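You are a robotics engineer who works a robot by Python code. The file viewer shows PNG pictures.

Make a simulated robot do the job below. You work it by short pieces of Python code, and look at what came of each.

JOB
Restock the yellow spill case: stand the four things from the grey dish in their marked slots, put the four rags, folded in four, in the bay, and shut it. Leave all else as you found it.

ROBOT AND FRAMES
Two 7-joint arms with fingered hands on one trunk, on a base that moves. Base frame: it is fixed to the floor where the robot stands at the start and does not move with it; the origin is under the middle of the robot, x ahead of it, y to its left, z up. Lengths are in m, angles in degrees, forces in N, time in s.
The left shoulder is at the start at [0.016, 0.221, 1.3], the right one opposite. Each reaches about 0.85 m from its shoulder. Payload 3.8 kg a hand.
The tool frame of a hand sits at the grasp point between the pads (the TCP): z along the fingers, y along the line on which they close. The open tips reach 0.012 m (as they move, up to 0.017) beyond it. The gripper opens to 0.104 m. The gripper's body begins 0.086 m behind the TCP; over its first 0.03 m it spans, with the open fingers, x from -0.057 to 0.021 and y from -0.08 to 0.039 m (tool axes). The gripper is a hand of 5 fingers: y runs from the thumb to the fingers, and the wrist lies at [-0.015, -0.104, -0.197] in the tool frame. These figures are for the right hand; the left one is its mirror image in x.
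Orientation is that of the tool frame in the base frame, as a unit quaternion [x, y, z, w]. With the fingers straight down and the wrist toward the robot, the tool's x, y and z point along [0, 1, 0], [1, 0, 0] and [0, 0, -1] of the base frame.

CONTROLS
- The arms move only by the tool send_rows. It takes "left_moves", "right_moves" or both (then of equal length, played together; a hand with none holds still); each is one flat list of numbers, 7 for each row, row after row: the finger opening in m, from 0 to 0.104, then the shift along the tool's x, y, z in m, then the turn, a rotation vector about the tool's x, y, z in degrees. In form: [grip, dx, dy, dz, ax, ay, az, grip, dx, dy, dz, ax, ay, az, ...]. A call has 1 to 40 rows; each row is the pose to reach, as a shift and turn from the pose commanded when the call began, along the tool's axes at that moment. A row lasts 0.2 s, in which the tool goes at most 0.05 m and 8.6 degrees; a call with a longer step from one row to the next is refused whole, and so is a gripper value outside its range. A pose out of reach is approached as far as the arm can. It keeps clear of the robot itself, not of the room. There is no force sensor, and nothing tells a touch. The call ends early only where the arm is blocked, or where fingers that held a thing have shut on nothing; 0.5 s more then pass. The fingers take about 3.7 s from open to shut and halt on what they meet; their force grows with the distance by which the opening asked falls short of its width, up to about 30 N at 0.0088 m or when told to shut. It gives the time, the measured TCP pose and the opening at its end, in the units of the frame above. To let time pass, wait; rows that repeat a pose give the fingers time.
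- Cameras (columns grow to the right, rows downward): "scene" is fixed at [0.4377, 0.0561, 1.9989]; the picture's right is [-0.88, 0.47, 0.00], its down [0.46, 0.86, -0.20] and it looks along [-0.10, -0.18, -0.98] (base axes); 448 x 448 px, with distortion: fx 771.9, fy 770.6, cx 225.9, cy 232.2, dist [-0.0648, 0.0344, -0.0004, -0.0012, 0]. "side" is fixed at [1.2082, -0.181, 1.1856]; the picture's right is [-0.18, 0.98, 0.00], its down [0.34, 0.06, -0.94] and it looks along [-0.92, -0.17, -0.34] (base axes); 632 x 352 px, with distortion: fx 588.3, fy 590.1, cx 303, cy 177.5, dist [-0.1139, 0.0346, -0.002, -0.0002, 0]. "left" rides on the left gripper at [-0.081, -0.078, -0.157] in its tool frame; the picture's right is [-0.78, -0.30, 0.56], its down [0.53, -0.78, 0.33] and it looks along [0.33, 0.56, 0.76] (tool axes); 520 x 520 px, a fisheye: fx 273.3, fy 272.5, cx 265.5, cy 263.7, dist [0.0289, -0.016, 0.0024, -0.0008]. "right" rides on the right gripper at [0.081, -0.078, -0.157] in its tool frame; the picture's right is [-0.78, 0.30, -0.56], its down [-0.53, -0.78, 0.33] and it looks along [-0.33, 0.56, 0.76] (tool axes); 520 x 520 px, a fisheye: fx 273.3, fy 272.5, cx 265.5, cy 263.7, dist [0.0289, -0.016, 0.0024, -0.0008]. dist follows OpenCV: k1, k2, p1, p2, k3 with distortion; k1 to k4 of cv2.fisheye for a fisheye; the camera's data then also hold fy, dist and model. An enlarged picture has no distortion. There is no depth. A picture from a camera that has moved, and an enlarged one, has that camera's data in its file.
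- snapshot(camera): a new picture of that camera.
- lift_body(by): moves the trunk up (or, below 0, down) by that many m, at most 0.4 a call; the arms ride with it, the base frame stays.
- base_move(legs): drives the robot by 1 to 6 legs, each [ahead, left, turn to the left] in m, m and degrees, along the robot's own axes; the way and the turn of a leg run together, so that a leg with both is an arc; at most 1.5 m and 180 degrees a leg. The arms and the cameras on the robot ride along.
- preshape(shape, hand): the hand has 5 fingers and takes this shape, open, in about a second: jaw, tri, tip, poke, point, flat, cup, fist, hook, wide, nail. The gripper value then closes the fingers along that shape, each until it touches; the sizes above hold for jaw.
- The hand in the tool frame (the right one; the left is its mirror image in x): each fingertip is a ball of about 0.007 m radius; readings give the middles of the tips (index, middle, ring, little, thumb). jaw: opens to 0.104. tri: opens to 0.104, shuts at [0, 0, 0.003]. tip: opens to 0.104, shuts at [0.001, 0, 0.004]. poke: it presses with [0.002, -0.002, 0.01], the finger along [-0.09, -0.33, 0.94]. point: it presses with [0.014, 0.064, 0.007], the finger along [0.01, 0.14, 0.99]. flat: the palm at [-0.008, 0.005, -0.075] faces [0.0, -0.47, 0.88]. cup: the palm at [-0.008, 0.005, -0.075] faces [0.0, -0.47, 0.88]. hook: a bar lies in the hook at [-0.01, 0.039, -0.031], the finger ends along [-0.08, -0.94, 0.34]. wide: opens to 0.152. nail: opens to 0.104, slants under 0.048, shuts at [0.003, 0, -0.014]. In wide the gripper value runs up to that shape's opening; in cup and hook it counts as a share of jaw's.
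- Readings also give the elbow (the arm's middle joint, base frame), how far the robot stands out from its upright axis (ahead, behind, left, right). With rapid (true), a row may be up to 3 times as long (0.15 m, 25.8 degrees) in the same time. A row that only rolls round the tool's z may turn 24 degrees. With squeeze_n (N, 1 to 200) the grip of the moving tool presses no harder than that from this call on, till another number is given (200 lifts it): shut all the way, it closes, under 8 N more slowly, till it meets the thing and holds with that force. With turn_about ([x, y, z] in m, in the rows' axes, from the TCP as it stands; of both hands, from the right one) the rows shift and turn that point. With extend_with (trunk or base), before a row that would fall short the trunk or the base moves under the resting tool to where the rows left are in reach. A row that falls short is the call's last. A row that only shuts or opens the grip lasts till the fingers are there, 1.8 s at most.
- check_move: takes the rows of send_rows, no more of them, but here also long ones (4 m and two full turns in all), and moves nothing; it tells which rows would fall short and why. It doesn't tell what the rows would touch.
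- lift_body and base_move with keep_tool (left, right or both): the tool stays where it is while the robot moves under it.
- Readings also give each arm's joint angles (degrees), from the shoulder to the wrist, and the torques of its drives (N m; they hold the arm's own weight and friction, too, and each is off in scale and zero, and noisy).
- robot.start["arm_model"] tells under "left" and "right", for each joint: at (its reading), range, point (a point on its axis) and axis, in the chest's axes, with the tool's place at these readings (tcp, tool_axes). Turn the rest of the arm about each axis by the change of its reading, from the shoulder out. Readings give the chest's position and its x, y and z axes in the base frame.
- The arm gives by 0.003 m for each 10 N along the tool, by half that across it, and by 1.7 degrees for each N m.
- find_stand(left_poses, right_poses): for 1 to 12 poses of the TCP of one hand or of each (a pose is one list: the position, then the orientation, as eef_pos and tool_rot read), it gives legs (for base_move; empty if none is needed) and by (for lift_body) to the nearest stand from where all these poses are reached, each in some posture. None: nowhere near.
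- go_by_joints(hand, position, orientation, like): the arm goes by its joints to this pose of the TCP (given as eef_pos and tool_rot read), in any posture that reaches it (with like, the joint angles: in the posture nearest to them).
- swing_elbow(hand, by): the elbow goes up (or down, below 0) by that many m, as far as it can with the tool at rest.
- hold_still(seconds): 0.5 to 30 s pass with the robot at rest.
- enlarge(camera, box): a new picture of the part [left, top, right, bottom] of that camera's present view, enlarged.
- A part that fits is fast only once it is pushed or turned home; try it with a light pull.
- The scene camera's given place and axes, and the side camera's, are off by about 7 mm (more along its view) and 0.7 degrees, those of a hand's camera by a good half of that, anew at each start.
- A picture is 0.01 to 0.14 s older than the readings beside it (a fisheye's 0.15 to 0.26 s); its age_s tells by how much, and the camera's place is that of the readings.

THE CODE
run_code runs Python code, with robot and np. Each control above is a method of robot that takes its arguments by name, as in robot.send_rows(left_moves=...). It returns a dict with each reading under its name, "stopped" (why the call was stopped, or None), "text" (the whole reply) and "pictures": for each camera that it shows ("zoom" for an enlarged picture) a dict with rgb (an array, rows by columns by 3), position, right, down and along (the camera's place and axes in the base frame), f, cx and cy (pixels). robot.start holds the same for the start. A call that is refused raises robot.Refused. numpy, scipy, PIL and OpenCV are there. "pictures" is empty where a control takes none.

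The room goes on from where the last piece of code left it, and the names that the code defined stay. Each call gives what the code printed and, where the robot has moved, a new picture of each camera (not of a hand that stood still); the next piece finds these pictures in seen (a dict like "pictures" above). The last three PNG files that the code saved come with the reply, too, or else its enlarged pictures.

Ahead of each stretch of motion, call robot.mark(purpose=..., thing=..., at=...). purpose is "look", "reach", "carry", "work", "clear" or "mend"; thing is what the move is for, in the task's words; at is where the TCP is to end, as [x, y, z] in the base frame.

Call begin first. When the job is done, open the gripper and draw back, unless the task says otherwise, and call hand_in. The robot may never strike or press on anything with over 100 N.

Request:
begin()

```text
The code runs in /workdir/runs/start0.
clock: 0.0
left_eef_pos: [0.5478, -0.0704, 1.0436]
left_tool_rot: [0.708, 0.706, -0.001, 0.003]
left_grip_width: 0.1036
left_shape: jaw
left_fingertips: [[-0.0052, 0.0587, 0.0025], [0.0105, 0.0583, 0.0038], [0.0279, 0.0594, 0.0001], [0.043, 0.0571, -0.0193], [0.0003, -0.0591, 0.0012]]
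left_joint angles: [60.7, 4.7, -61.7, 80.7, 22.0, -87.7, 58.6]
left_joint torques: [16.71, -2.29, 6.52, 3.88, -0.75, 0.4, 0.16]
left_elbow: [0.2759, 0.219, 1.1641]
right_eef_pos: [0.2635, -0.3458, 0.9467]
right_tool_rot: [0.707, 0.707, -0.003, 0.004]
right_grip_width: 0.1037
right_shape: jaw
right_fingertips: [[0.0057, 0.0577, 0.0034], [-0.0117, 0.0586, 0.004], [-0.0277, 0.0589, -0.0001], [-0.043, 0.0568, -0.0192], [-0.0005, -0.0584, 0.0019]]
right_joint angles: [-42.6, 13.5, 31.8, 143.5, 36.0, -68.6, -7.4]
right_joint torques: [-0.82, 2.81, 3.19, 7.7, 0.14, 0.98, 0.02]
right_elbow: [-0.1601, -0.304, 1.0811]
trunk travel left (down, up): [-0.371, 0.085]
robot x, y, heading: [0.0005, 0.0004, -0.0]
stands out: [0.62, 0.32, 0.29, 0.4]
chest position: [-0.0239, -0.0002, 1.3012]
chest axes: [[0.9998, 0.0, -0.0206], [0.0, 1.0, 0.0001], [0.0206, -0.0001, 0.9998]]
at 0 s; pictures: scene, right, left, side
```

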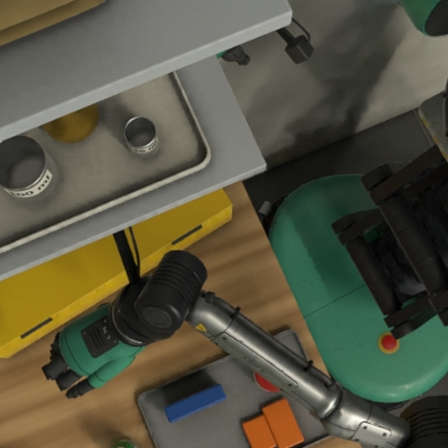

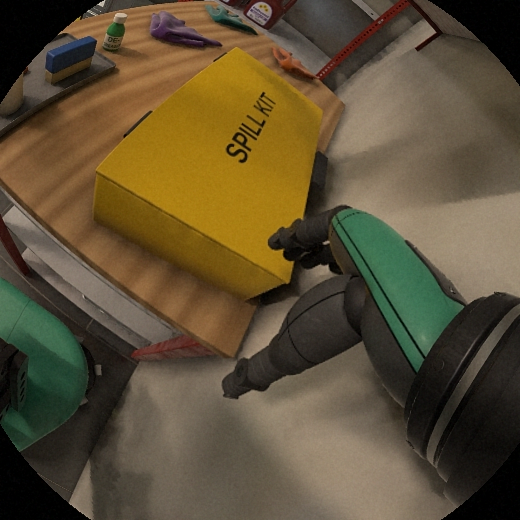

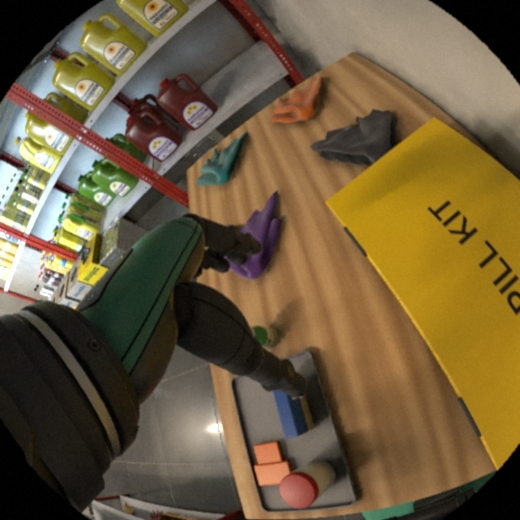

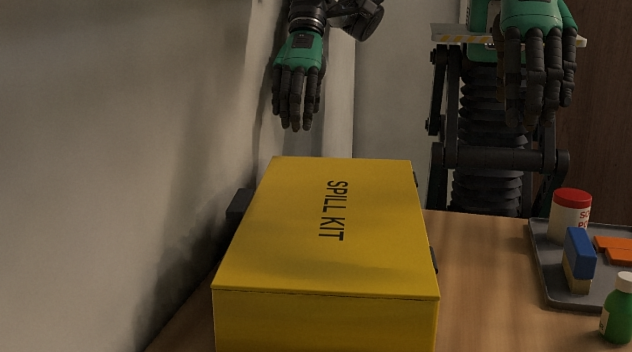

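```python
import numpy as np, cv2, json
from PIL import Image
print(robot.start.keys())
for k,v in robot.start.items():
    if k not in ('pictures','text'): print(k, v)
for k,p in robot.start['pictures'].items():
    print(k, {a:(b if a!='rgb' else b.shape) for a,b in p.items()})
    Image.fromarray(p['rgb']).resize((p['rgb'].shape[1]*2,p['rgb'].shape[0]*2),Image.LANCZOS).save(f'start_{k}.png')
print([m for m in dir(robot) if not m.startswith('_')])
```

```text
dict_keys(['stopped', 'text', 'clock', 'left_eef_pos', 'left_tool_rot', 'left_grip_width', 'left_shape', 'left_fingertips', 'left_joint angles', 'left_joint torques', 'left_elbow', 'right_eef_pos', 'right_tool_rot', 'right_grip_width', 'right_shape', 'right_fingertips', 'right_joint angles', 'right_joint torques', 'right_elbow', 'trunk travel left (down, up)', 'robot x, y, heading', 'stands out', 'chest position', 'chest axes', 'pictures', 'arm_model'])
stopped None
clock 0.0
left_eef_pos [0.5478, -0.0704, 1.0436]
left_tool_rot [0.708, 0.706, -0.001, 0.003]
left_grip_width 0.1036
left_shape jaw
left_fingertips [[-0.0052, 0.0587, 0.0025], [0.0105, 0.0583, 0.0038], [0.0279, 0.0594, 0.0001], [0.043, 0.0571, -0.0193], [0.0003, -0.0591, 0.0012]]
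left_joint angles [60.7, 4.7, -61.7, 80.7, 22.0, -87.7, 58.6]
left_joint torques [16.71, -2.29, 6.52, 3.88, -0.75, 0.4, 0.16]
left_elbow [0.2759, 0.219, 1.1641]
right_eef_pos [0.2635, -0.3458, 0.9467]
right_tool_rot [0.707, 0.707, -0.003, 0.004]
right_grip_width 0.1037
right_shape jaw
right_fingertips [[0.0057, 0.0577, 0.0034], [-0.0117, 0.0586, 0.004], [-0.0277, 0.0589, -0.0001], [-0.043, 0.0568, -0.0192], [-0.0005, -0.0584, 0.0019]]
right_joint angles [-42.6, 13.5, 31.8, 143.5, 36.0, -68.6, -7.4]
right_joint torques [-0.82, 2.81, 3.19, 7.7, 0.14, 0.98, 0.02]
right_elbow [-0.1601, -0.304, 1.0811]
trunk travel left (down, up) [-0.371, 0.085]
robot x, y, heading [0.0005, 0.0004, -0.0]
stands out [0.62, 0.32, 0.29, 0.4]
chest position [-0.0239, -0.0002, 1.3012]
chest axes [[0.9998, 0.0, -0.0206], [0.0, 1.0, 0.0001], [0.0206, -0.0001, 0.9998]]
arm_model {'left': {'at': [60.69, 4.69, -61.66, 80.7, 21.99, -87.66, 58.64], 'range': [[-66.0, 170.0], [-23.0, 147.0], [-147.0, 147.0], [2.0, 144.0], [-164.0, 164.0], [-115.0, 115.0], [-172.0, 172.0]], 'point': [[0.0399, 0.1522, 0.0002], [0.0399, 0.2212, 0.0002], [0.116, 0.2284, -0.0425], [0.3024, 0.2191, -0.131], [0.3716, 0.1363, -0.1161], [0.4679, -0.0539, -0.0503], [0.502, -0.0542, -0.0935]], 'axis': [[0.0, -1.0, 0.0001], [0.4894, 0.0001, 0.872], [-0.8691, -0.0818, 0.4878], [-0.3969, -0.4732, -0.7865], [-0.4317, 0.8524, -0.295], [-0.6713, -0.5221, -0.5262], [-0.6196, 0.0057, 0.7849]], 'slides': [False, False, False, False, False, False, False], 'tcp': [0.5768, -0.0702, -0.245], 'tool_axes': [[0.002, 1.0, -0.0056], [0.9997, -0.0019, 0.0225], [0.0225, -0.0057, -0.9997]]}, 'right': {'at': [-42.59, 13.45, 31.81, 143.5, 35.95, -68.6, -7.44], 'range': [[-66.0, 170.0], [-23.0, 147.0], [-147.0, 147.0], [2.0, 144.0], [-164.0, 164.0], [-115.0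, 115.0], [-172.0, 172.0]], 'point': [[0.0399, -0.152, 0.0003], [0.0399, -0.221, 0.0003], [-0.0178, -0.2414, -0.0625], [-0.1314, -0.3041, -0.2232], [-0.0263, -0.3328, -0.2171], [0.1857, -0.3591, -0.1531], [0.2198, -0.3594, -0.1962]], 'axis': [[0.0, -1.0, 0.0001], [-0.7363, 0.0001, 0.6767], [-0.6581, -0.2327, -0.7161], [-0.2543, -0.8264, 0.5023], [0.9506, -0.1179, 0.2873], [-0.1013, -0.9922, -0.0722], [0.6202, -0.0063, -0.7844]], 'slides': [False, False, False, False, False, False, False], 'tcp': [0.2947, -0.3456, -0.348], 'tool_axes': [[-0.0002, 1.0, -0.0082], [0.9997, 0.0004, 0.0232], [0.0232, -0.0082, -0.9997]]}}
scene {'position': array([0.4377, 0.0561, 1.9989]), 'right': array([-0.8806,  0.4739,  0.    ]), 'down': array([ 0.4642,  0.8625, -0.2014]), 'along': array([-0.0954, -0.1773, -0.9795]), 'f': 771.9, 'cx': 225.9, 'cy': 232.2, 'fy': 770.6, 'dist': array([-0.0648,  0.0344, -0.0004, -0.0012,  0.    ]), 'model': 'radial', 'age_s': 0.14, 'rgb': (448, 448, 3)}
right {'position': array([ 0.1854, -0.2628,  1.1035]), 'right': array([ 0.2947, -0.7717,  0.5636]), 'down': array([-0.7768, -0.537 , -0.3291]), 'along': array([ 0.5565, -0.3408, -0.7577]), 'f': 273.3, 'cx': 265.5, 'cy': 263.7, 'fy': 272.5, 'dist': array([ 0.0289, -0.016 ,  0.0024, -0.0008]), 'model': 'fisheye', 'age_s': 0.247, 'rgb': (520, 520, 3)}
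left {'position': array([ 0.4698, -0.1508,  1.2009]), 'right': array([-0.2981, -0.7783, -0.5526]), 'down': array([-0.7748,  0.5354, -0.3361]), 'along': array([ 0.5574,  0.3281, -0.7627]), 'f': 273.3, 'cx': 265.5, 'cy': 263.7, 'fy': 272.5, 'dist': array([ 0.0289, -0.016 ,  0.0024, -0.0008]), 'model': 'fisheye', 'age_s': 0.223, 'rgb': (520, 520, 3)}
side {'position': array([ 1.2082, -0.181 ,  1.1856]), 'right': array([-0.1814,  0.9834,  0.    ]), 'down': array([ 0.3387,  0.0625, -0.9388]), 'along': array([-0.9232, -0.1703, -0.3444]), 'f': 588.3, 'cx': 303.0, 'cy': 177.5, 'fy': 590.1, 'dist': array([-0.1139,  0.0346, -0.002 , -0.0002,  0.    ]), 'model': 'radial', 'age_s': 0.131, 'rgb': (352, 632, 3)}
['Refused', 'start']
at 0 s; pictures: start_right.png, start_left.png, start_side.png
```

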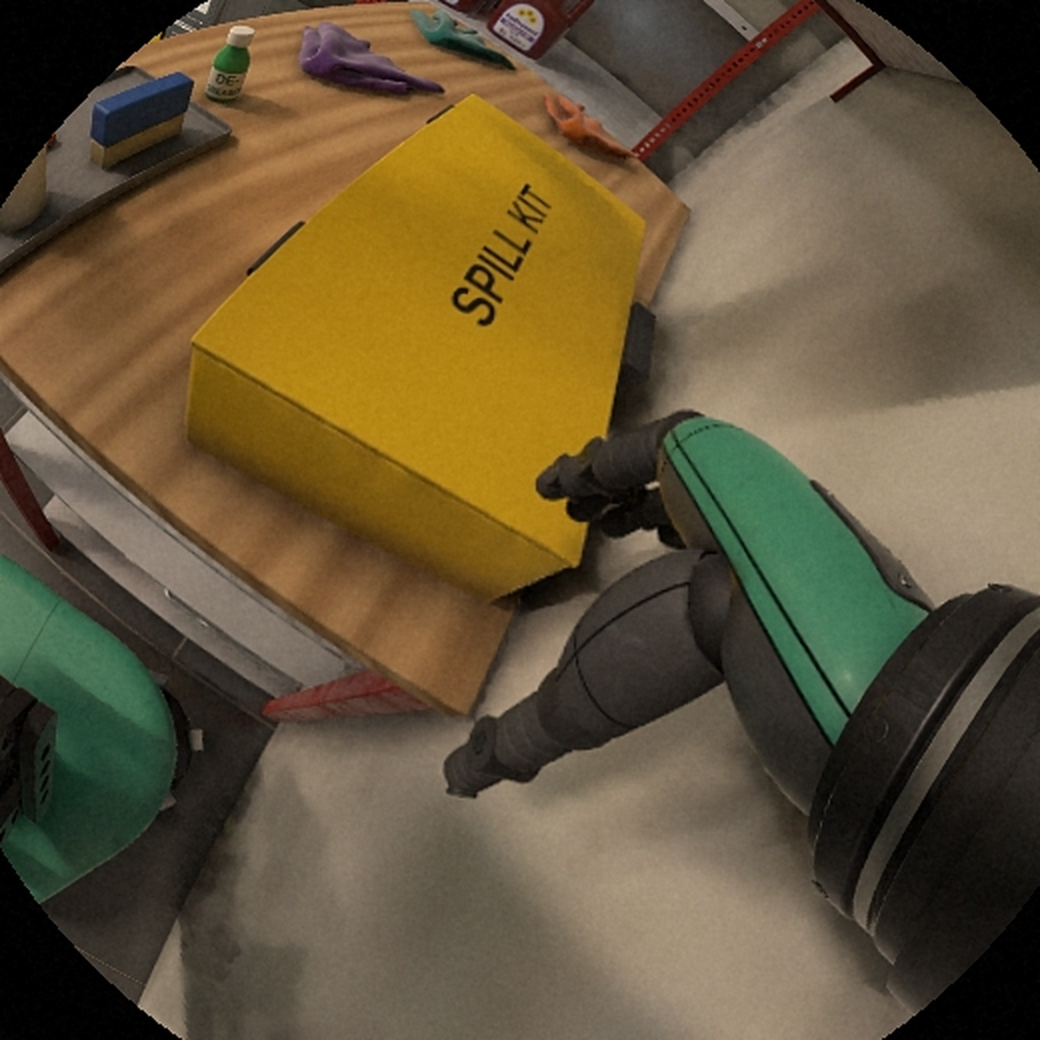

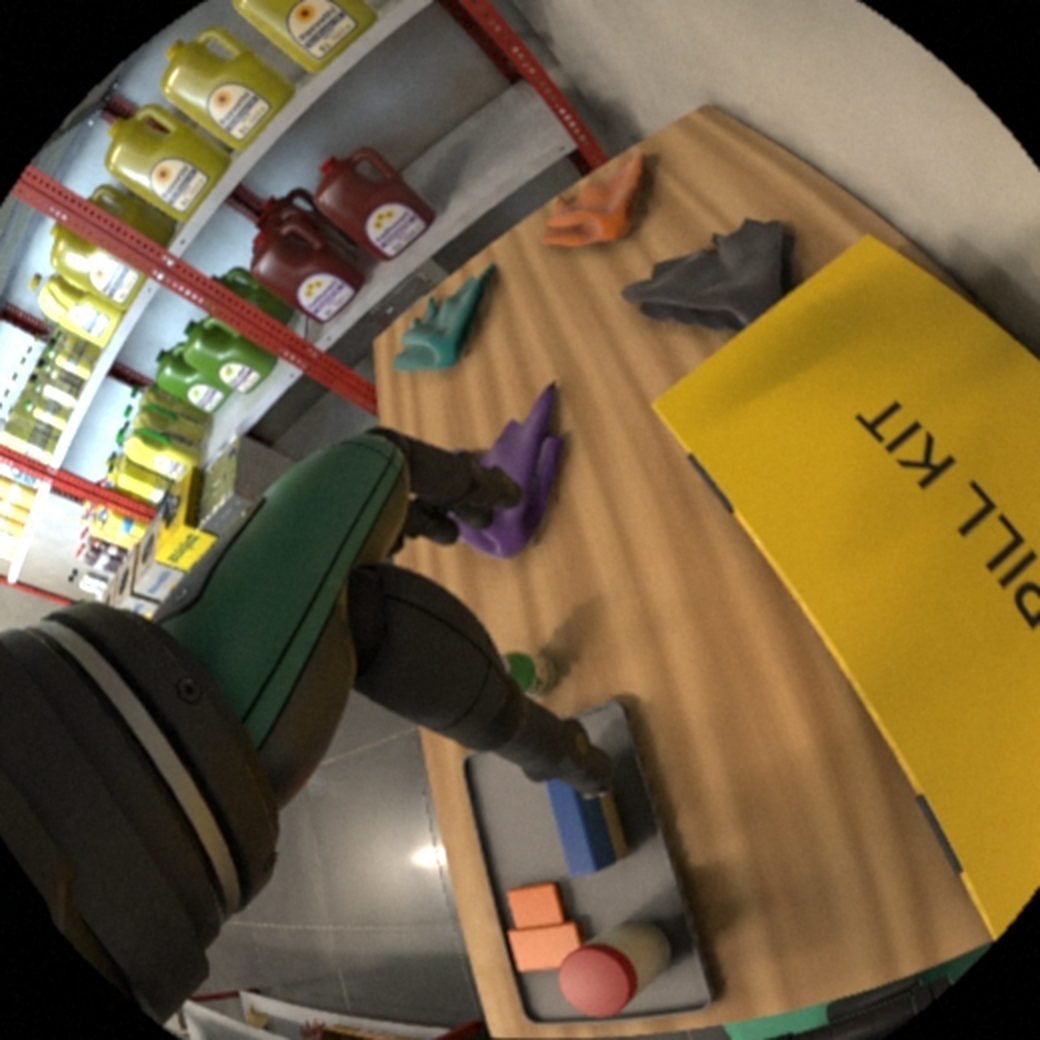

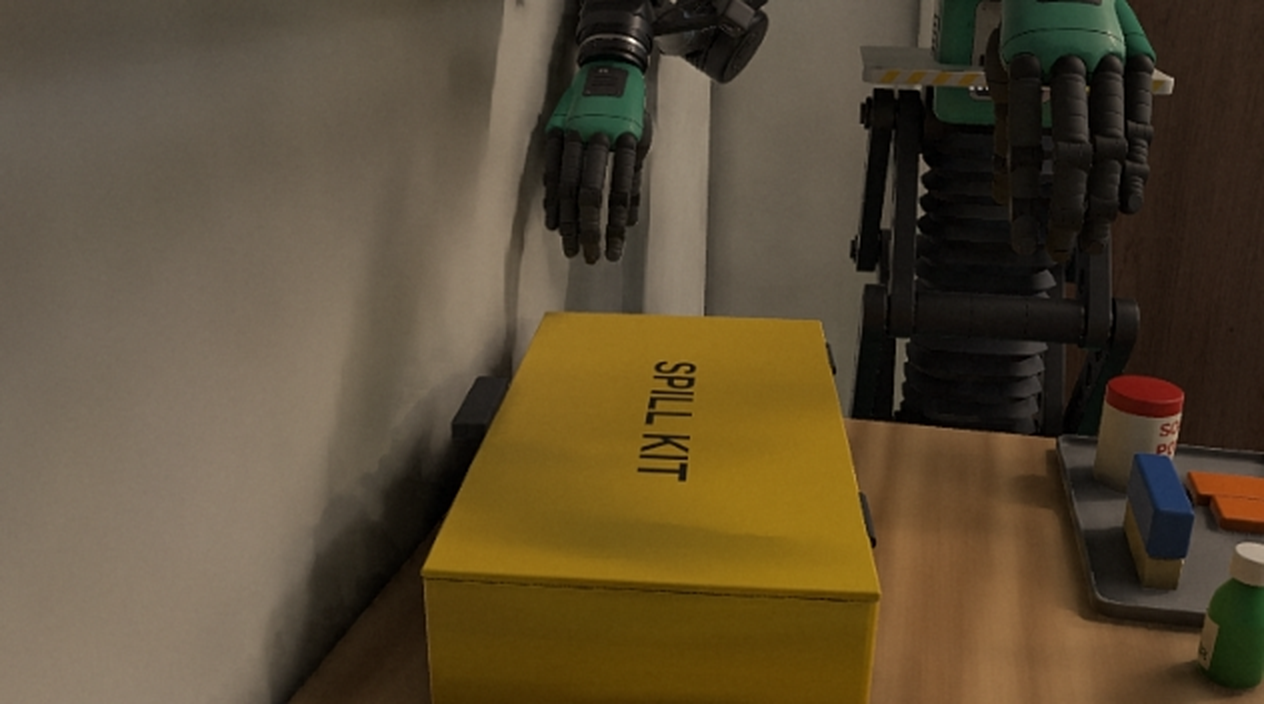

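```python
from scipy.spatial.transform import Rotation as Rot, Slerp
from scipy.optimize import least_squares
S0=robot.start['pictures']
def camR(p): return np.stack([p['right'],p['down'],p['along']],1)
def K(p): return np.array([[p['f'],0,p['cx']],[0,p.get('fy',p['f']),p['cy']],[0,0,1.]])
def ray(p,uv):
    uv=np.array(uv,float).reshape(-1,1,2)
    m=p.get('model',None)
    if m=='fisheye':
        x=(uv[:,0,0]-p['cx'])/p['f']; y=(uv[:,0,1]-p['cy'])/p['fy']
        rd=np.hypot(x,y); th=rd.copy(); k=p['dist']
        for i in range(20):
            f=th*(1+k[0]*th**2+k[1]*th**4+k[2]*th**6+k[3]*th**8)-rd
            df=1+3*k[0]*th**2+5*k[1]*th**4+7*k[2]*th**6+9*k[3]*th**8
            th-=f/df
        s=np.sin(th)/np.maximum(rd,1e-9)
        d=np.stack([x*s,y*s,np.cos(th)],1)
    else:
        dist=p.get('dist',None)
        n=cv2.undistortPoints(uv,K(p),None if dist is None else np.array(dist,float)).reshape(-1,2)
        d=np.c_[n,np.ones(len(n))]; d/=np.linalg.norm(d,axis=1,keepdims=True)
    d=d@camR(p).T
    return d[0] if len(d)==1 else d
def proj(p,X):
    X=np.array(X,float); sh=X.shape[:-1]; X=X.reshape(-1,3)
    c=(X-p['position'])@camR(p)
    if p.get('model')=='fisheye':
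        r=np.hypot(c[:,0],c[:,1]); th=np.arctan2(r,c[:,2]); k=p['dist']
        td=th*(1+k[0]*th**2+k[1]*th**4+k[2]*th**6+k[3]*th**8)
        td=np.where(th>1.6,10,td)
        x=c[:,0]/np.maximum(r,1e-9)*td; y=c[:,1]/np.maximum(r,1e-9)*td
    else:
        z=np.where(c[:,2]>1e-3,c[:,2],1e-3)
        x=c[:,0]/z; y=c[:,1]/z
        d=p.get('dist',None)
        if d is not None:
            r2=x*x+y*y; rad=1+d[0]*r2+d[1]*r2**2+d[4]*r2**3
            x,y=x*rad+2*d[2]*x*y+d[3]*(r2+2*x*x), y*rad+d[2]*(r2+2*y*y)+2*d[3]*x*y
    return np.stack([x*p['f']+p['cx'],y*p.get('fy',p['f'])+p['cy']],1).reshape(sh+(2,))
def onz(p,uv,z):
    d=np.atleast_2d(ray(p,uv)); t=(z-p['position'][2])/d[:,2]
    r=p['position']+d*t[:,None]
    return r[0] if len(r)==1 else r
def tri(*obs):
    A=np.zeros((3,3)); b=np.zeros(3)
    for p,uv in obs:
        d=ray(p,uv); M=np.eye(3)-np.outer(d,d); A+=M; b+=M@p['position']
    X=np.linalg.solve(A,b)
    res=[float(np.linalg.norm(np.cross(X-p['position'],ray(p,uv)))) for p,uv in obs]
    return X.round(4),np.round(res,4)
def ortho(p,z,x0,x1,y0,y1,res=0.001,grid=0.05,name=None):
    # picture: up = +x, left = +y
    xs=np.arange(x1,x0,-res); ys=np.arange(y1,y0,-res)
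    X=np.stack(list(np.meshgrid(xs,ys,indexing='ij'))+[np.full((len(xs),len(ys)),z)],-1)
    uv=proj(p,X).astype(np.float32)
    im=cv2.remap(p['rgb'],uv[...,0],uv[...,1],cv2.INTER_CUBIC)
    if grid:
        ov=im.copy()
        for x in np.arange(np.ceil(x0/grid)*grid,x1,grid):
            r=int(round((x1-x)/res)); cv2.line(ov,(0,r),(im.shape[1],r),(255,255,255),1); cv2.putText(im,f'{x:.2f}',(2,r-2),0,0.4,(0,255,255),1);cv2.putText(ov,f'{x:.2f}',(2,r-2),0,0.4,(0,255,255),1)
        for y in np.arange(np.ceil(y0/grid)*grid,y1,grid):
            c=int(round((y1-y)/res)); cv2.line(ov,(c,0),(c,im.shape[0]),(255,255,255),1); cv2.putText(im,f'{y:.2f}',(c+2,12),0,0.4,(0,255,255),1);cv2.putText(ov,f'{y:.2f}',(c+2,12),0,0.4,(0,255,255),1)
        im=cv2.addWeighted(im,0.75,ov,0.25,0)
    if name: Image.fromarray(im).save(name)
    return im
np.set_printoptions(precision=4,suppress=True,linewidth=150)
L,Rr,Sd,Sc=S0['left'],S0['right'],S0['side'],S0['scene']
h=lambda a:(np.array(a)+0.5)/2-0.5
print('lid far-left',tri((L,h((653,404))),(Rr,h((473,95))),(Sd,h((879,595)))))
print('lid far-right',tri((L,h((867,235))),(Rr,h((645,222))),(Sd,h((422,570)))))
print('lid near-left',tri((L,h((996,940))),(Rr,h((192,341))),(Sd,h((822,321))),(Sc,(232,206))))
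print('lid near-right',tri((Rr,h((580,565))),(Sd,h((546,312)))))
print('table far right',tri((L,h((705,104))),(Rr,h((690,208)))))
print('jar top',tri((L,h((597,978))),(Sd,h((1145,388)))))
print('dish corner',tri((L,h((620,701))),(Rr,h((230,131))),(Sd,h((1097,600)))))
z=robot.enlarge(camera='side',box=[480,160,632,352]); print({a:(b if a!='rgb' else b.shape) for a,b in z['pictures']['zoom'].items()})
z2=robot.enlarge(camera='side',box=[180,140,300,260])
z3=robot.enlarge(camera='scene',box=[0,0,448,448])
```

```text
lid far-left (array([ 0.7224, -0.1403,  0.8949]), array([0.0016, 0.0027, 0.0013]))
lid far-right (array([ 0.7411, -0.3555,  0.8959]), array([0.001 , 0.0023, 0.0017]))
lid near-left (array([ 0.3148, -0.1729,  0.8922]), array([0.0097, 0.0033, 0.0005, 0.0115]))
lid near-right (array([ 0.3373, -0.3908,  0.8943]), array([0.0001, 0.0001]))
table far right (array([ 1.1853, -0.4631,  0.8152]), array([0.0036, 0.0036]))
jar top (array([0.3851, 0.0589, 0.8788]), array([0.0015, 0.0015]))
dish corner (array([0.5684, 0.0025, 0.8106]), array([0.0036, 0.0048, 0.0018]))
{'position': array([ 1.2082, -0.181 ,  1.1856]), 'right': array([-0.1814,  0.9834,  0.    ]), 'down': array([ 0.3387,  0.0625, -0.9388]), 'along': array([-0.9232, -0.1703, -0.3444]), 'f': 1031.0, 'cx': 25.3, 'cy': 30.9, 'age_s': 0.131, 'rgb': (351, 632, 3)}
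at 0 s; pictures: 002_zoom.png, 003_zoom.png, 004_zoom.png
```

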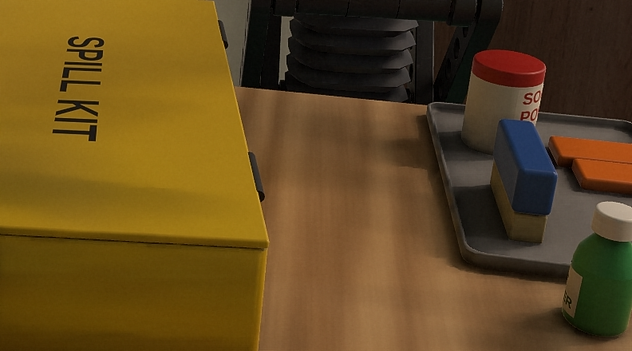

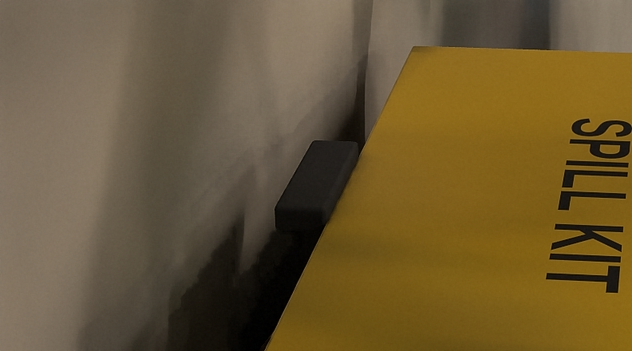

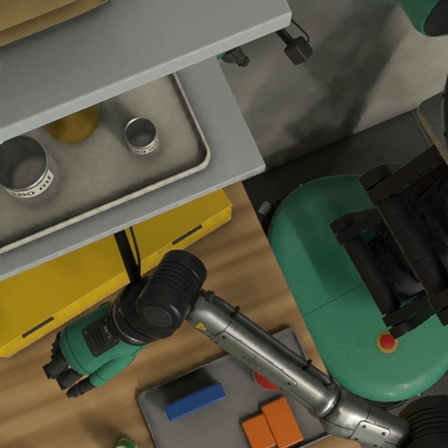

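```python
ortho(L,0.80,0.2,1.3,-0.55,0.35,res=0.001,name='o1.png')
def pin(p,look,up=(0,0,1),f=400,W=900,H=900,name=None):
    a=np.array(look,float); a/=np.linalg.norm(a); r=np.cross(a,up); r/=np.linalg.norm(r); d=np.cross(a,r)
    q=dict(position=p['position'],right=r,down=d,along=a,f=f,cx=W/2,cy=H/2)
    u,v=np.meshgrid(np.arange(W),np.arange(H))
    D=((u-W/2)/f)[...,None]*r+((v-H/2)/f)[...,None]*d+a
    uv=proj(p,p['position']+D).astype(np.float32)
    q['rgb']=cv2.remap(p['rgb'],uv[...,0],uv[...,1],cv2.INTER_CUBIC)
    if name: Image.fromarray(q['rgb']).save(name)
    return q
qr=pin(Rr,(1,-0.3,-0.3),name='p1.png')
ql=pin(L,(1,0.2,-0.4),name='p2.png',f=350)
```

```text
at 0 s; pictures: o1.png, p1.png, p2.png
```

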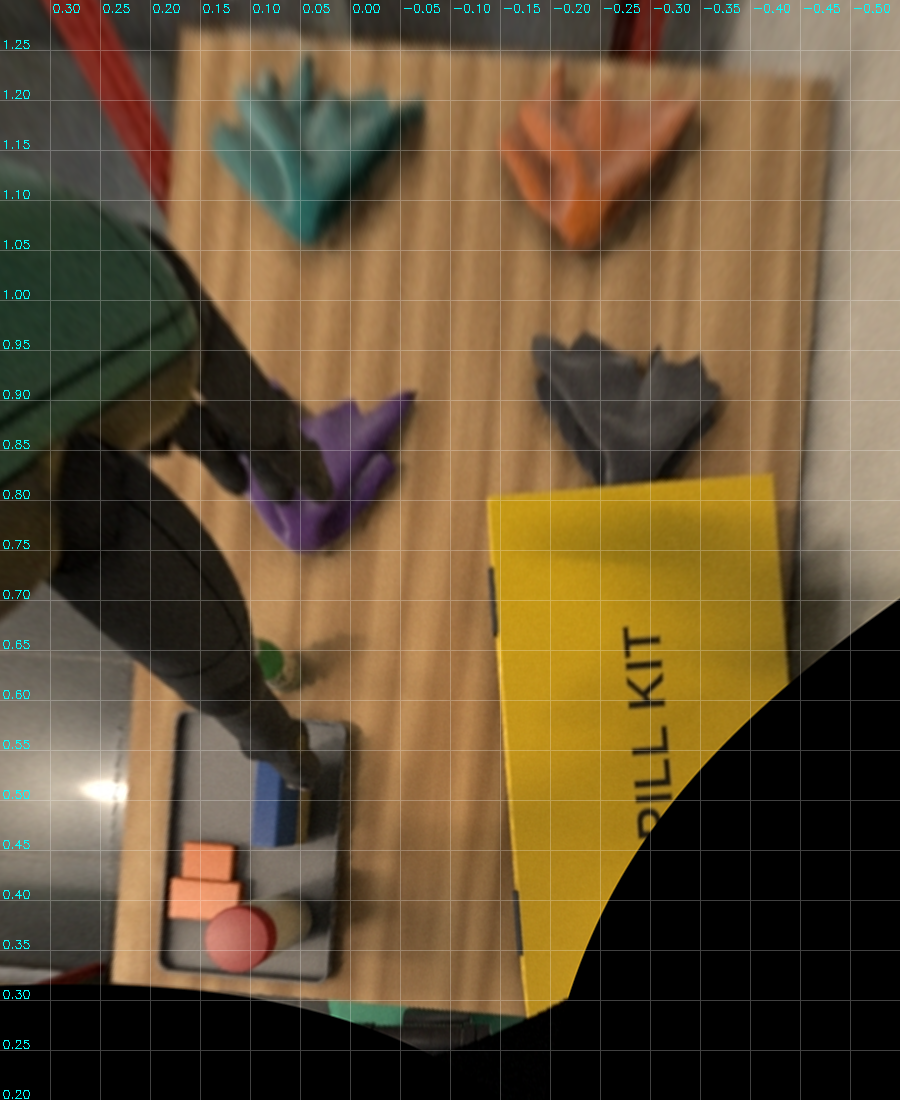

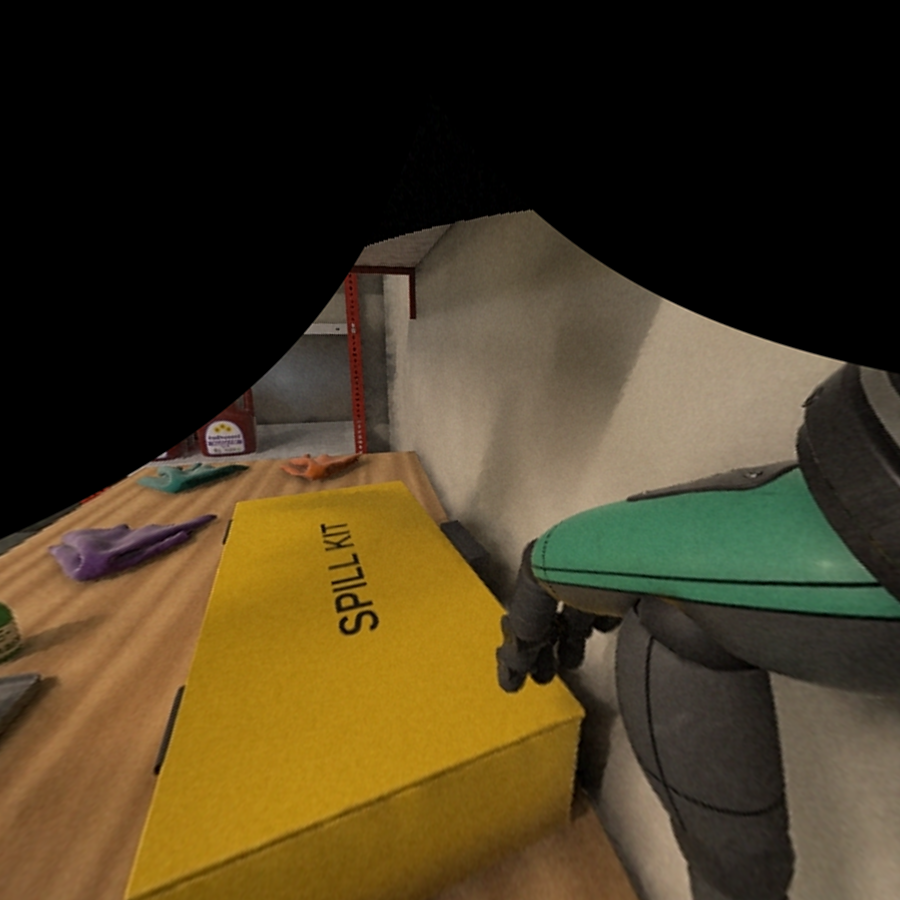

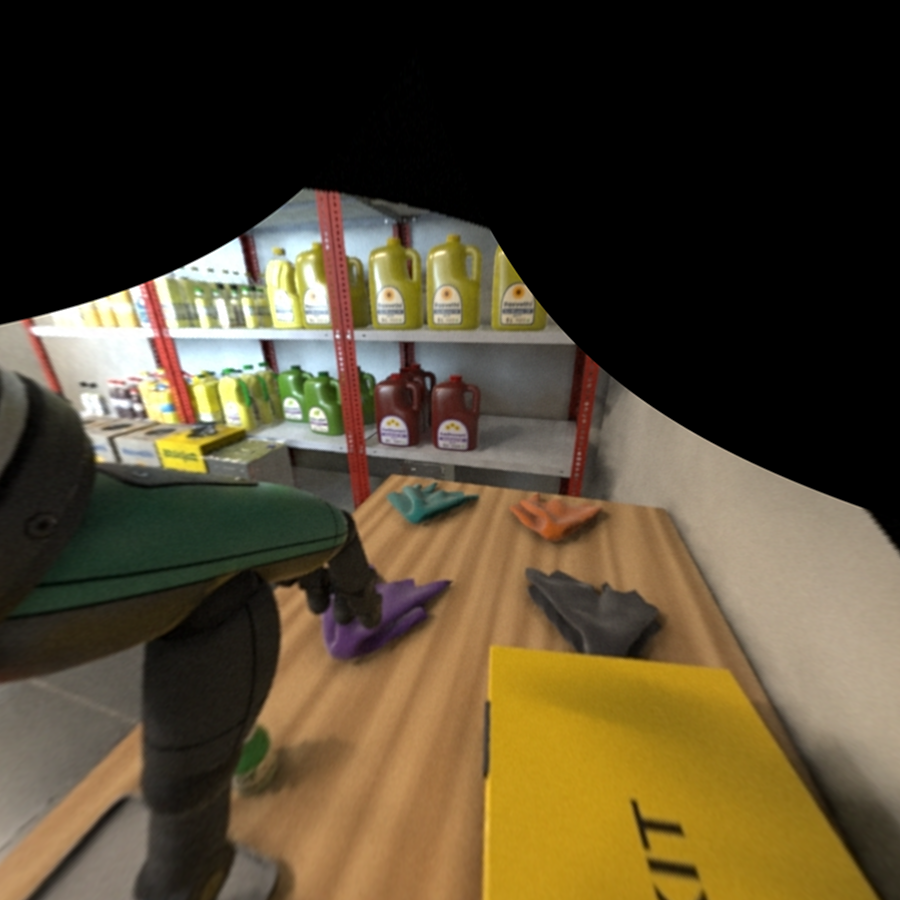

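```python
za=robot.enlarge(camera='scene',box=[130,320,330,448])['pictures']['zoom']
zb=robot.enlarge(camera='side',box=[530,180,632,300])['pictures']['zoom']
zc=robot.enlarge(camera='left',box=[220,380,370,520])['pictures']['zoom']
```

```text
at 0 s; pictures: 005_zoom.png, 006_zoom.png, 007_zoom.png
```

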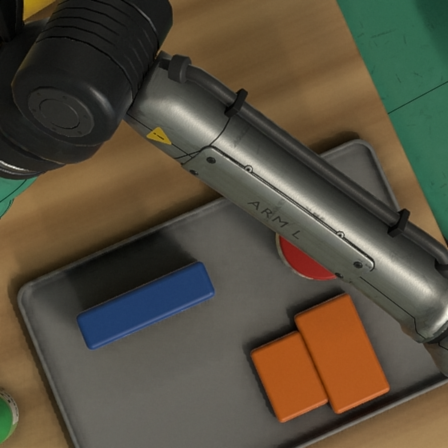

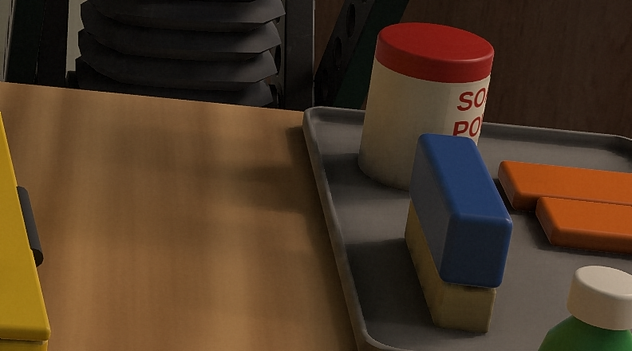

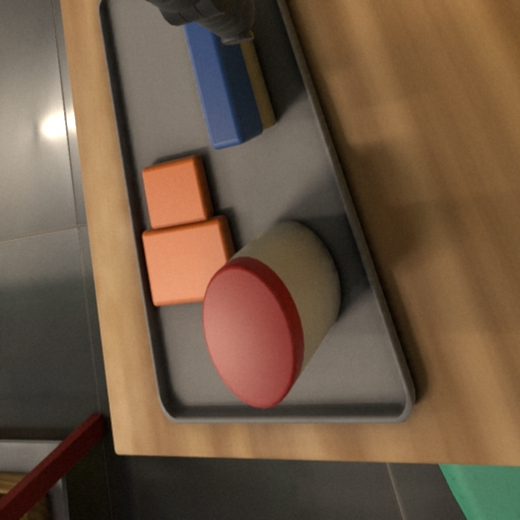

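```python
print('table near right', onz(Rr,h((470,714)),0.80), 'far right', onz(Rr,h((690,208)),0.80), onz(L,h((705,104)),0.80))
print('scene table near edge', onz(Sc,(243,182),0.80), onz(Sc,(327,380),0.80))
for zz in (0.79,0.80,0.81):
    print(zz,'near-left', onz(zc,(117,453),zz),'scene dishcorner',onz(za,(370,143),zz), onz(zc,(413,420),zz))
print('dish near-right corner',tri((za,(370,143)),(zc,(410,417)),(zb,(305,108))))
print('case bottom near left',onz(Rr,h((188,436)),0.80), onz(Rr,h((188,436)),0.81), onz(Rr,h((188,436)),0.79))
# shelf
for zz in (1.25,1.3,1.35,1.4,1.45,1.5):
    print(zz,'shelf corner',onz(Sc,(265,168),zz),onz(Sc,(0,277),zz),'bracket',onz(qr,(414,267),zz), onz(qr,(452,224),zz))
print('tab',tri((z2['pictures']['zoom'],(313,141)),(Rr,h((652,388)))),tri((z2['pictures']['zoom'],(276,208)),(Rr,h((656,316)))))
zd=robot.enlarge(camera='right',box=[270,120,370,240])['pictures']['zoom']
ze=robot.enlarge(camera='right',box=[370,0,520,120])['pictures']['zoom']
zf=robot.enlarge(camera='side',box=[210,175,290,235])['pictures']['zoom']
```

```text
table near right [ 0.2647 -0.4052  0.8   ] far right [ 1.2267 -0.4696  0.8   ] [ 1.2199 -0.4799  0.8   ]
scene table near edge [ 0.2576 -0.2206  0.8   ] [0.2942 0.1163 0.8   ]
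0.79 near-left [0.3147 0.2454 0.79  ] scene dishcorner [0.2987 0.0272 0.79  ] [0.3119 0.0308 0.79  ]
0.8 near-left [0.3185 0.2357 0.8   ] scene dishcorner [0.2998 0.0275 0.8   ] [0.3158 0.0264 0.8   ]
0.81 near-left [0.3223 0.2261 0.81  ] scene dishcorner [0.301  0.0277 0.81  ] [0.3196 0.0219 0.81  ]
dish near-right corner (array([0.3078, 0.0256, 0.8025]), array([0.0079, 0.0097, 0.0045]))
case bottom near left [ 0.3213 -0.1736  0.8   ] [ 0.3168 -0.1765  0.81  ] [ 0.3258 -0.1707  0.79  ]
1.25 shelf corner [ 0.2987 -0.1191  1.25  ] [ 0.5817 -0.145   1.25  ] bracket [ 1.1417 -0.4655  1.25  ] [ 0.772  -0.4417  1.25  ]
1.3 shelf corner [ 0.3079 -0.1074  1.3   ] [ 0.5721 -0.1316  1.3   ] bracket [ 1.468  -0.5347  1.3   ] [ 0.9723 -0.5027  1.3   ]
1.35 shelf corner [ 0.3172 -0.0957  1.35  ] [ 0.5625 -0.1182  1.35  ] bracket [ 1.7944 -0.6039  1.35  ] [ 1.1725 -0.5637  1.35  ]
1.4 shelf corner [ 0.3265 -0.084   1.4   ] [ 0.5529 -0.1047  1.4   ] bracket [ 2.1208 -0.6731  1.4   ] [ 1.3727 -0.6248  1.4   ]
1.45 shelf corner [ 0.3358 -0.0723  1.45  ] [ 0.5433 -0.0913  1.45  ] bracket [ 2.4471 -0.7422  1.45  ] [ 1.5729 -0.6858  1.45  ]
1.5 shelf corner [ 0.3451 -0.0606  1.5   ] [ 0.5336 -0.0779  1.5   ] bracket [ 2.7735 -0.8114  1.5   ] [ 1.7732 -0.7469  1.5   ]
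tab (array([ 0.4969, -0.4018,  0.8996]), array([0.0016, 0.0016])) (array([ 0.5822, -0.3908,  0.9018]), array([0.0006, 0.0006]))
at 0 s; pictures: 008_zoom.png, 009_zoom.png, 010_zoom.png
```

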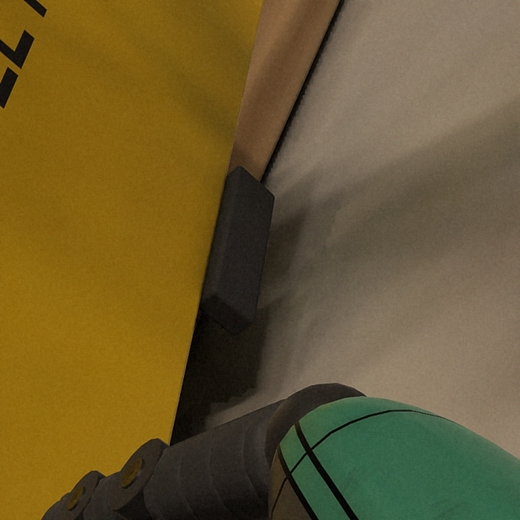

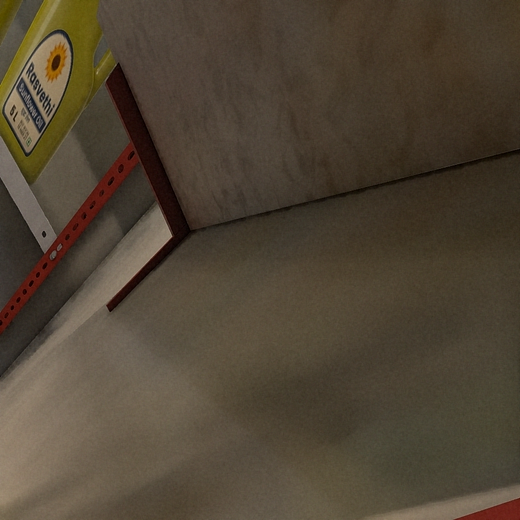

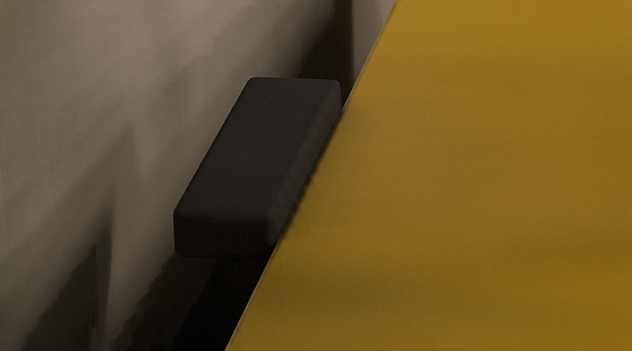

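```python
ortho(L,0.0,-0.8,2.6,-0.8,2.6,res=0.004,grid=0.2,name='o1.png')
ql2=pin(L,(0,1,-0.8),name='p2.png',f=350)
zg=robot.enlarge(camera='left',box=[60,380,280,520])['pictures']['zoom']
Image.fromarray(zg['rgb']).save('z.png')
```

```text
at 0 s; pictures: o1.png, p2.png, z.png
```

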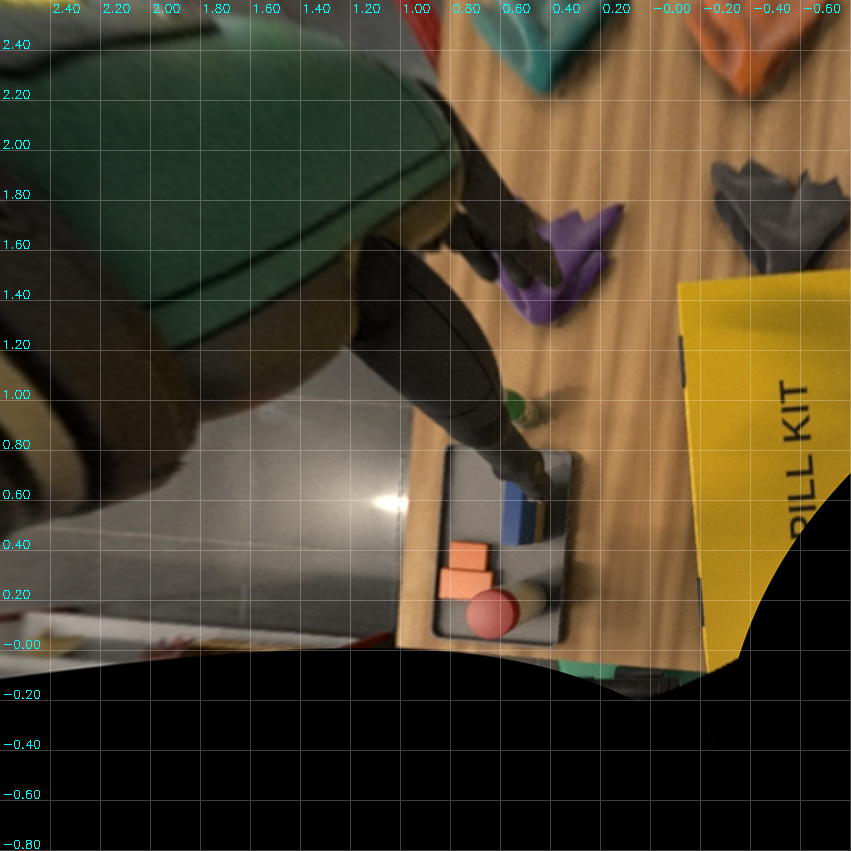

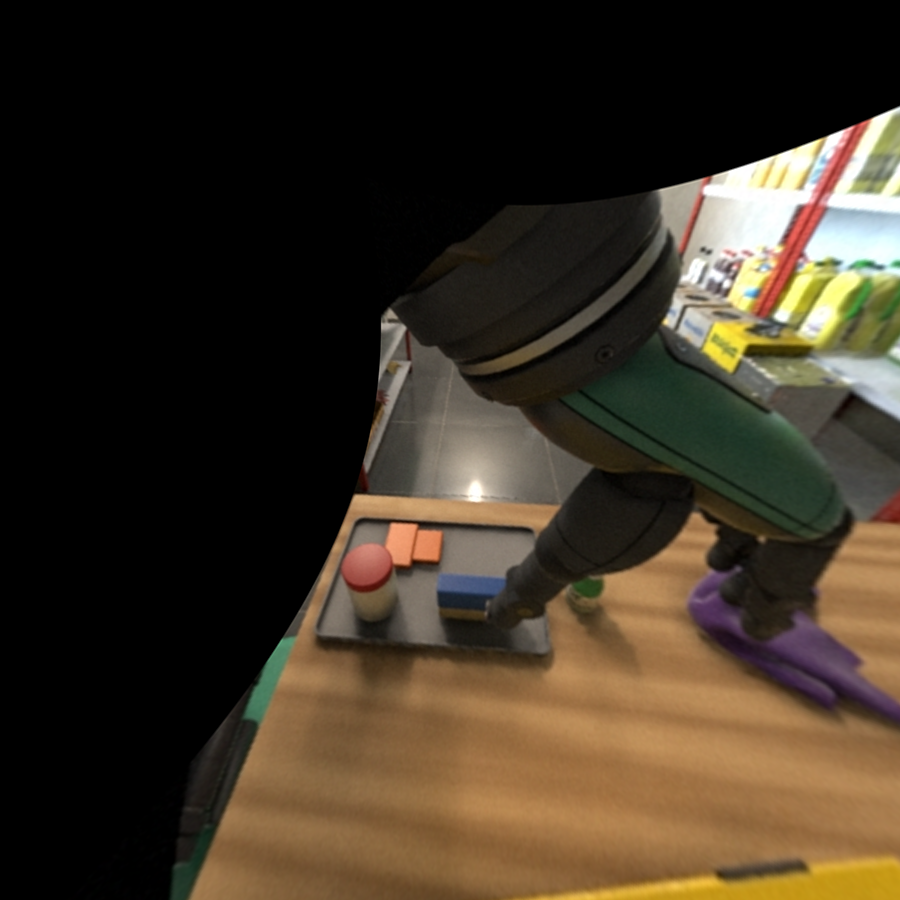

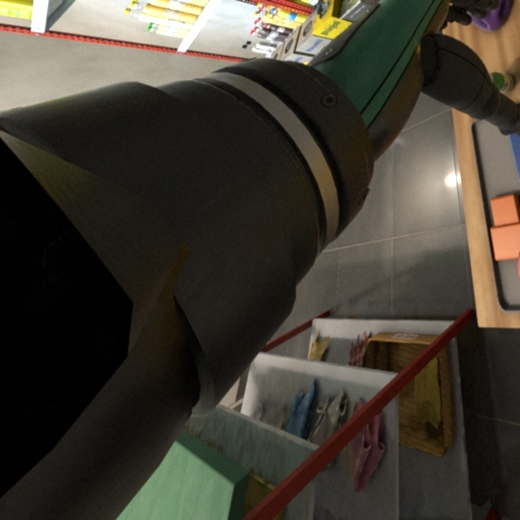

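```python
print({a:(b if a!='rgb' else b.shape) for a,b in zg.items()})
print('post foot',onz(zg,(472,313),0.0),'other foot',onz(zg,(330,312),0.0), 'rack post', onz(ql,(363,505),0))
print('box corner', onz(ql,(290,500),0))
# tab corners
obs={'near-out':((zf,(249,77)),(zd,(252,321))),'near-in':((zf,(339,80)),(zd,(201,296))),'far-out':((zf,(174,213)),(zd,(274,196))),'far-in':((zf,(276,218)),(zd,(240,166)))}
for k,o in obs.items(): print(k,tri(*o))
AM=robot.start['arm_model']
def fk(hand,q):
    m=AM[hand]; P=[np.array(p,float) for p in m['point']]; A=[np.array(a,float) for a in m['axis']]
    R=np.eye(3); t=np.zeros(3); pts=[]; axs=[]
    for i in range(7):
        p=R@P[i]+t; a=R@A[i]; a/=np.linalg.norm(a); pts.append(p); axs.append(a)
        Ri=Rot.from_rotvec(a*np.radians(q[i]-m['at'][i])).as_matrix()
        R=Ri@R; t=Ri@(t-p)+p
    return np.array(pts),np.array(axs),R@np.array(m['tcp'])+t,R@np.array(m['tool_axes']).T
for hd in ('left','right'):
    pts,axs,tcp,Rt=fk(hd,AM[hd]['at'])
    print(hd,'tool frame pts\n',(pts-tcp)@Rt,'\naxes\n',axs[4:]@Rt)
    pts,axs,tcp,Rt=fk(hd,[0,0,0,0,0,0,0]); print(pts,axs,tcp,Rt,sep='\n')
```

```text
{'position': array([ 0.4698, -0.1508,  1.2009]), 'right': array([-0.2981, -0.7783, -0.5526]), 'down': array([-0.7748,  0.5354, -0.3361]), 'along': array([ 0.5574,  0.3281, -0.7627]), 'f': 234.3, 'cx': 502.2, 'cy': 17.4, 'age_s': 0.223, 'rgb': (520, 520, 3)}
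post foot [0.0589 1.0376 0.    ] other foot [0.1651 2.2741 0.    ] rack post [2.3667 0.8238 0.    ]
box corner [2.3311 1.3453 0.    ]
near-out (array([ 0.5035, -0.3981,  0.9012]), array([0.0008, 0.0008]))
near-in (array([ 0.4979, -0.377 ,  0.899 ]), array([0.0024, 0.0024]))
far-out (array([ 0.5816, -0.3916,  0.9014]), array([0.0005, 0.0005]))
far-in (array([ 0.5791, -0.371 ,  0.9013]), array([0.0002, 0.0002]))
left tool frame pts
 [[ 0.22   -0.5316 -0.2585]
 [ 0.289  -0.5318 -0.2589]
 [ 0.2965 -0.4567 -0.2145]
 [ 0.2881 -0.2723 -0.1218]
 [ 0.2054 -0.2026 -0.1347]
 [ 0.015  -0.1045 -0.1972]
 [ 0.015  -0.0714 -0.1532]] 
axes
 [[ 0.8532 -0.4398  0.2803]
 [-0.5205 -0.6819  0.5139]
 [ 0.0001 -0.6018 -0.7986]]
[[ 0.0399  0.1522  0.0002]
 [ 0.0399  0.2212  0.0002]
 [ 0.0399  0.2212 -0.0874]
 [ 0.0696  0.2212 -0.2918]
 [ 0.0401  0.2212 -0.3966]
 [ 0.0401  0.2212 -0.6197]
 [ 0.0401  0.2212 -0.6748]]
[[ 0.     -1.      0.0001]
 [ 1.      0.      0.0001]
 [-0.0001  0.      1.    ]
 [ 0.     -1.      0.    ]
 [-0.0001  0.      1.    ]
 [-0.0001 -1.      0.    ]
 [-0.0001  0.0001  1.    ]]
[ 0.0049  0.2062 -0.8401]
[[ 0.0001  0.7987 -0.6017]
 [ 1.     -0.0001  0.    ]
 [ 0.     -0.6017 -0.7987]]
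right tool frame pts
 [[ 0.1908 -0.2466 -0.3557]
 [ 0.1218 -0.2466 -0.3551]
 [ 0.1019 -0.3057 -0.2935]
 [ 0.0406 -0.4231 -0.135 ]
 [ 0.0118 -0.3179 -0.1384]
 [-0.0151 -0.1045 -0.1973]
 [-0.015  -0.0714 -0.1534]] 
axes
 [[-0.1204  0.9569 -0.2642]
 [-0.9916 -0.1033  0.078 ]
 [ 0.      0.6018  0.7986]]
[[ 0.0399 -0.152   0.0003]
 [ 0.0399 -0.221   0.0003]
 [ 0.0399 -0.221  -0.0874]
 [ 0.0695 -0.221  -0.2918]
 [ 0.0399 -0.2211 -0.3968]
 [ 0.0399 -0.2211 -0.6199]
 [ 0.0399 -0.2211 -0.6748]]
[[ 0.     -1.      0.0001]
 [-1.      0.     -0.0001]
 [ 0.0001 -0.0001 -1.    ]
 [ 0.     -1.      0.0002]
 [ 0.0001 -0.0002 -1.    ]
 [-0.     -1.      0.0002]
 [ 0.0002 -0.0003 -1.    ]]
[ 0.0046 -0.2061 -0.8403]
[[ 0.0001  0.7987 -0.6017]
 [ 1.     -0.0002 -0.0002]
 [-0.0003 -0.6017 -0.7987]]
at 0 s; pictures: none, as the robot has not moved
```

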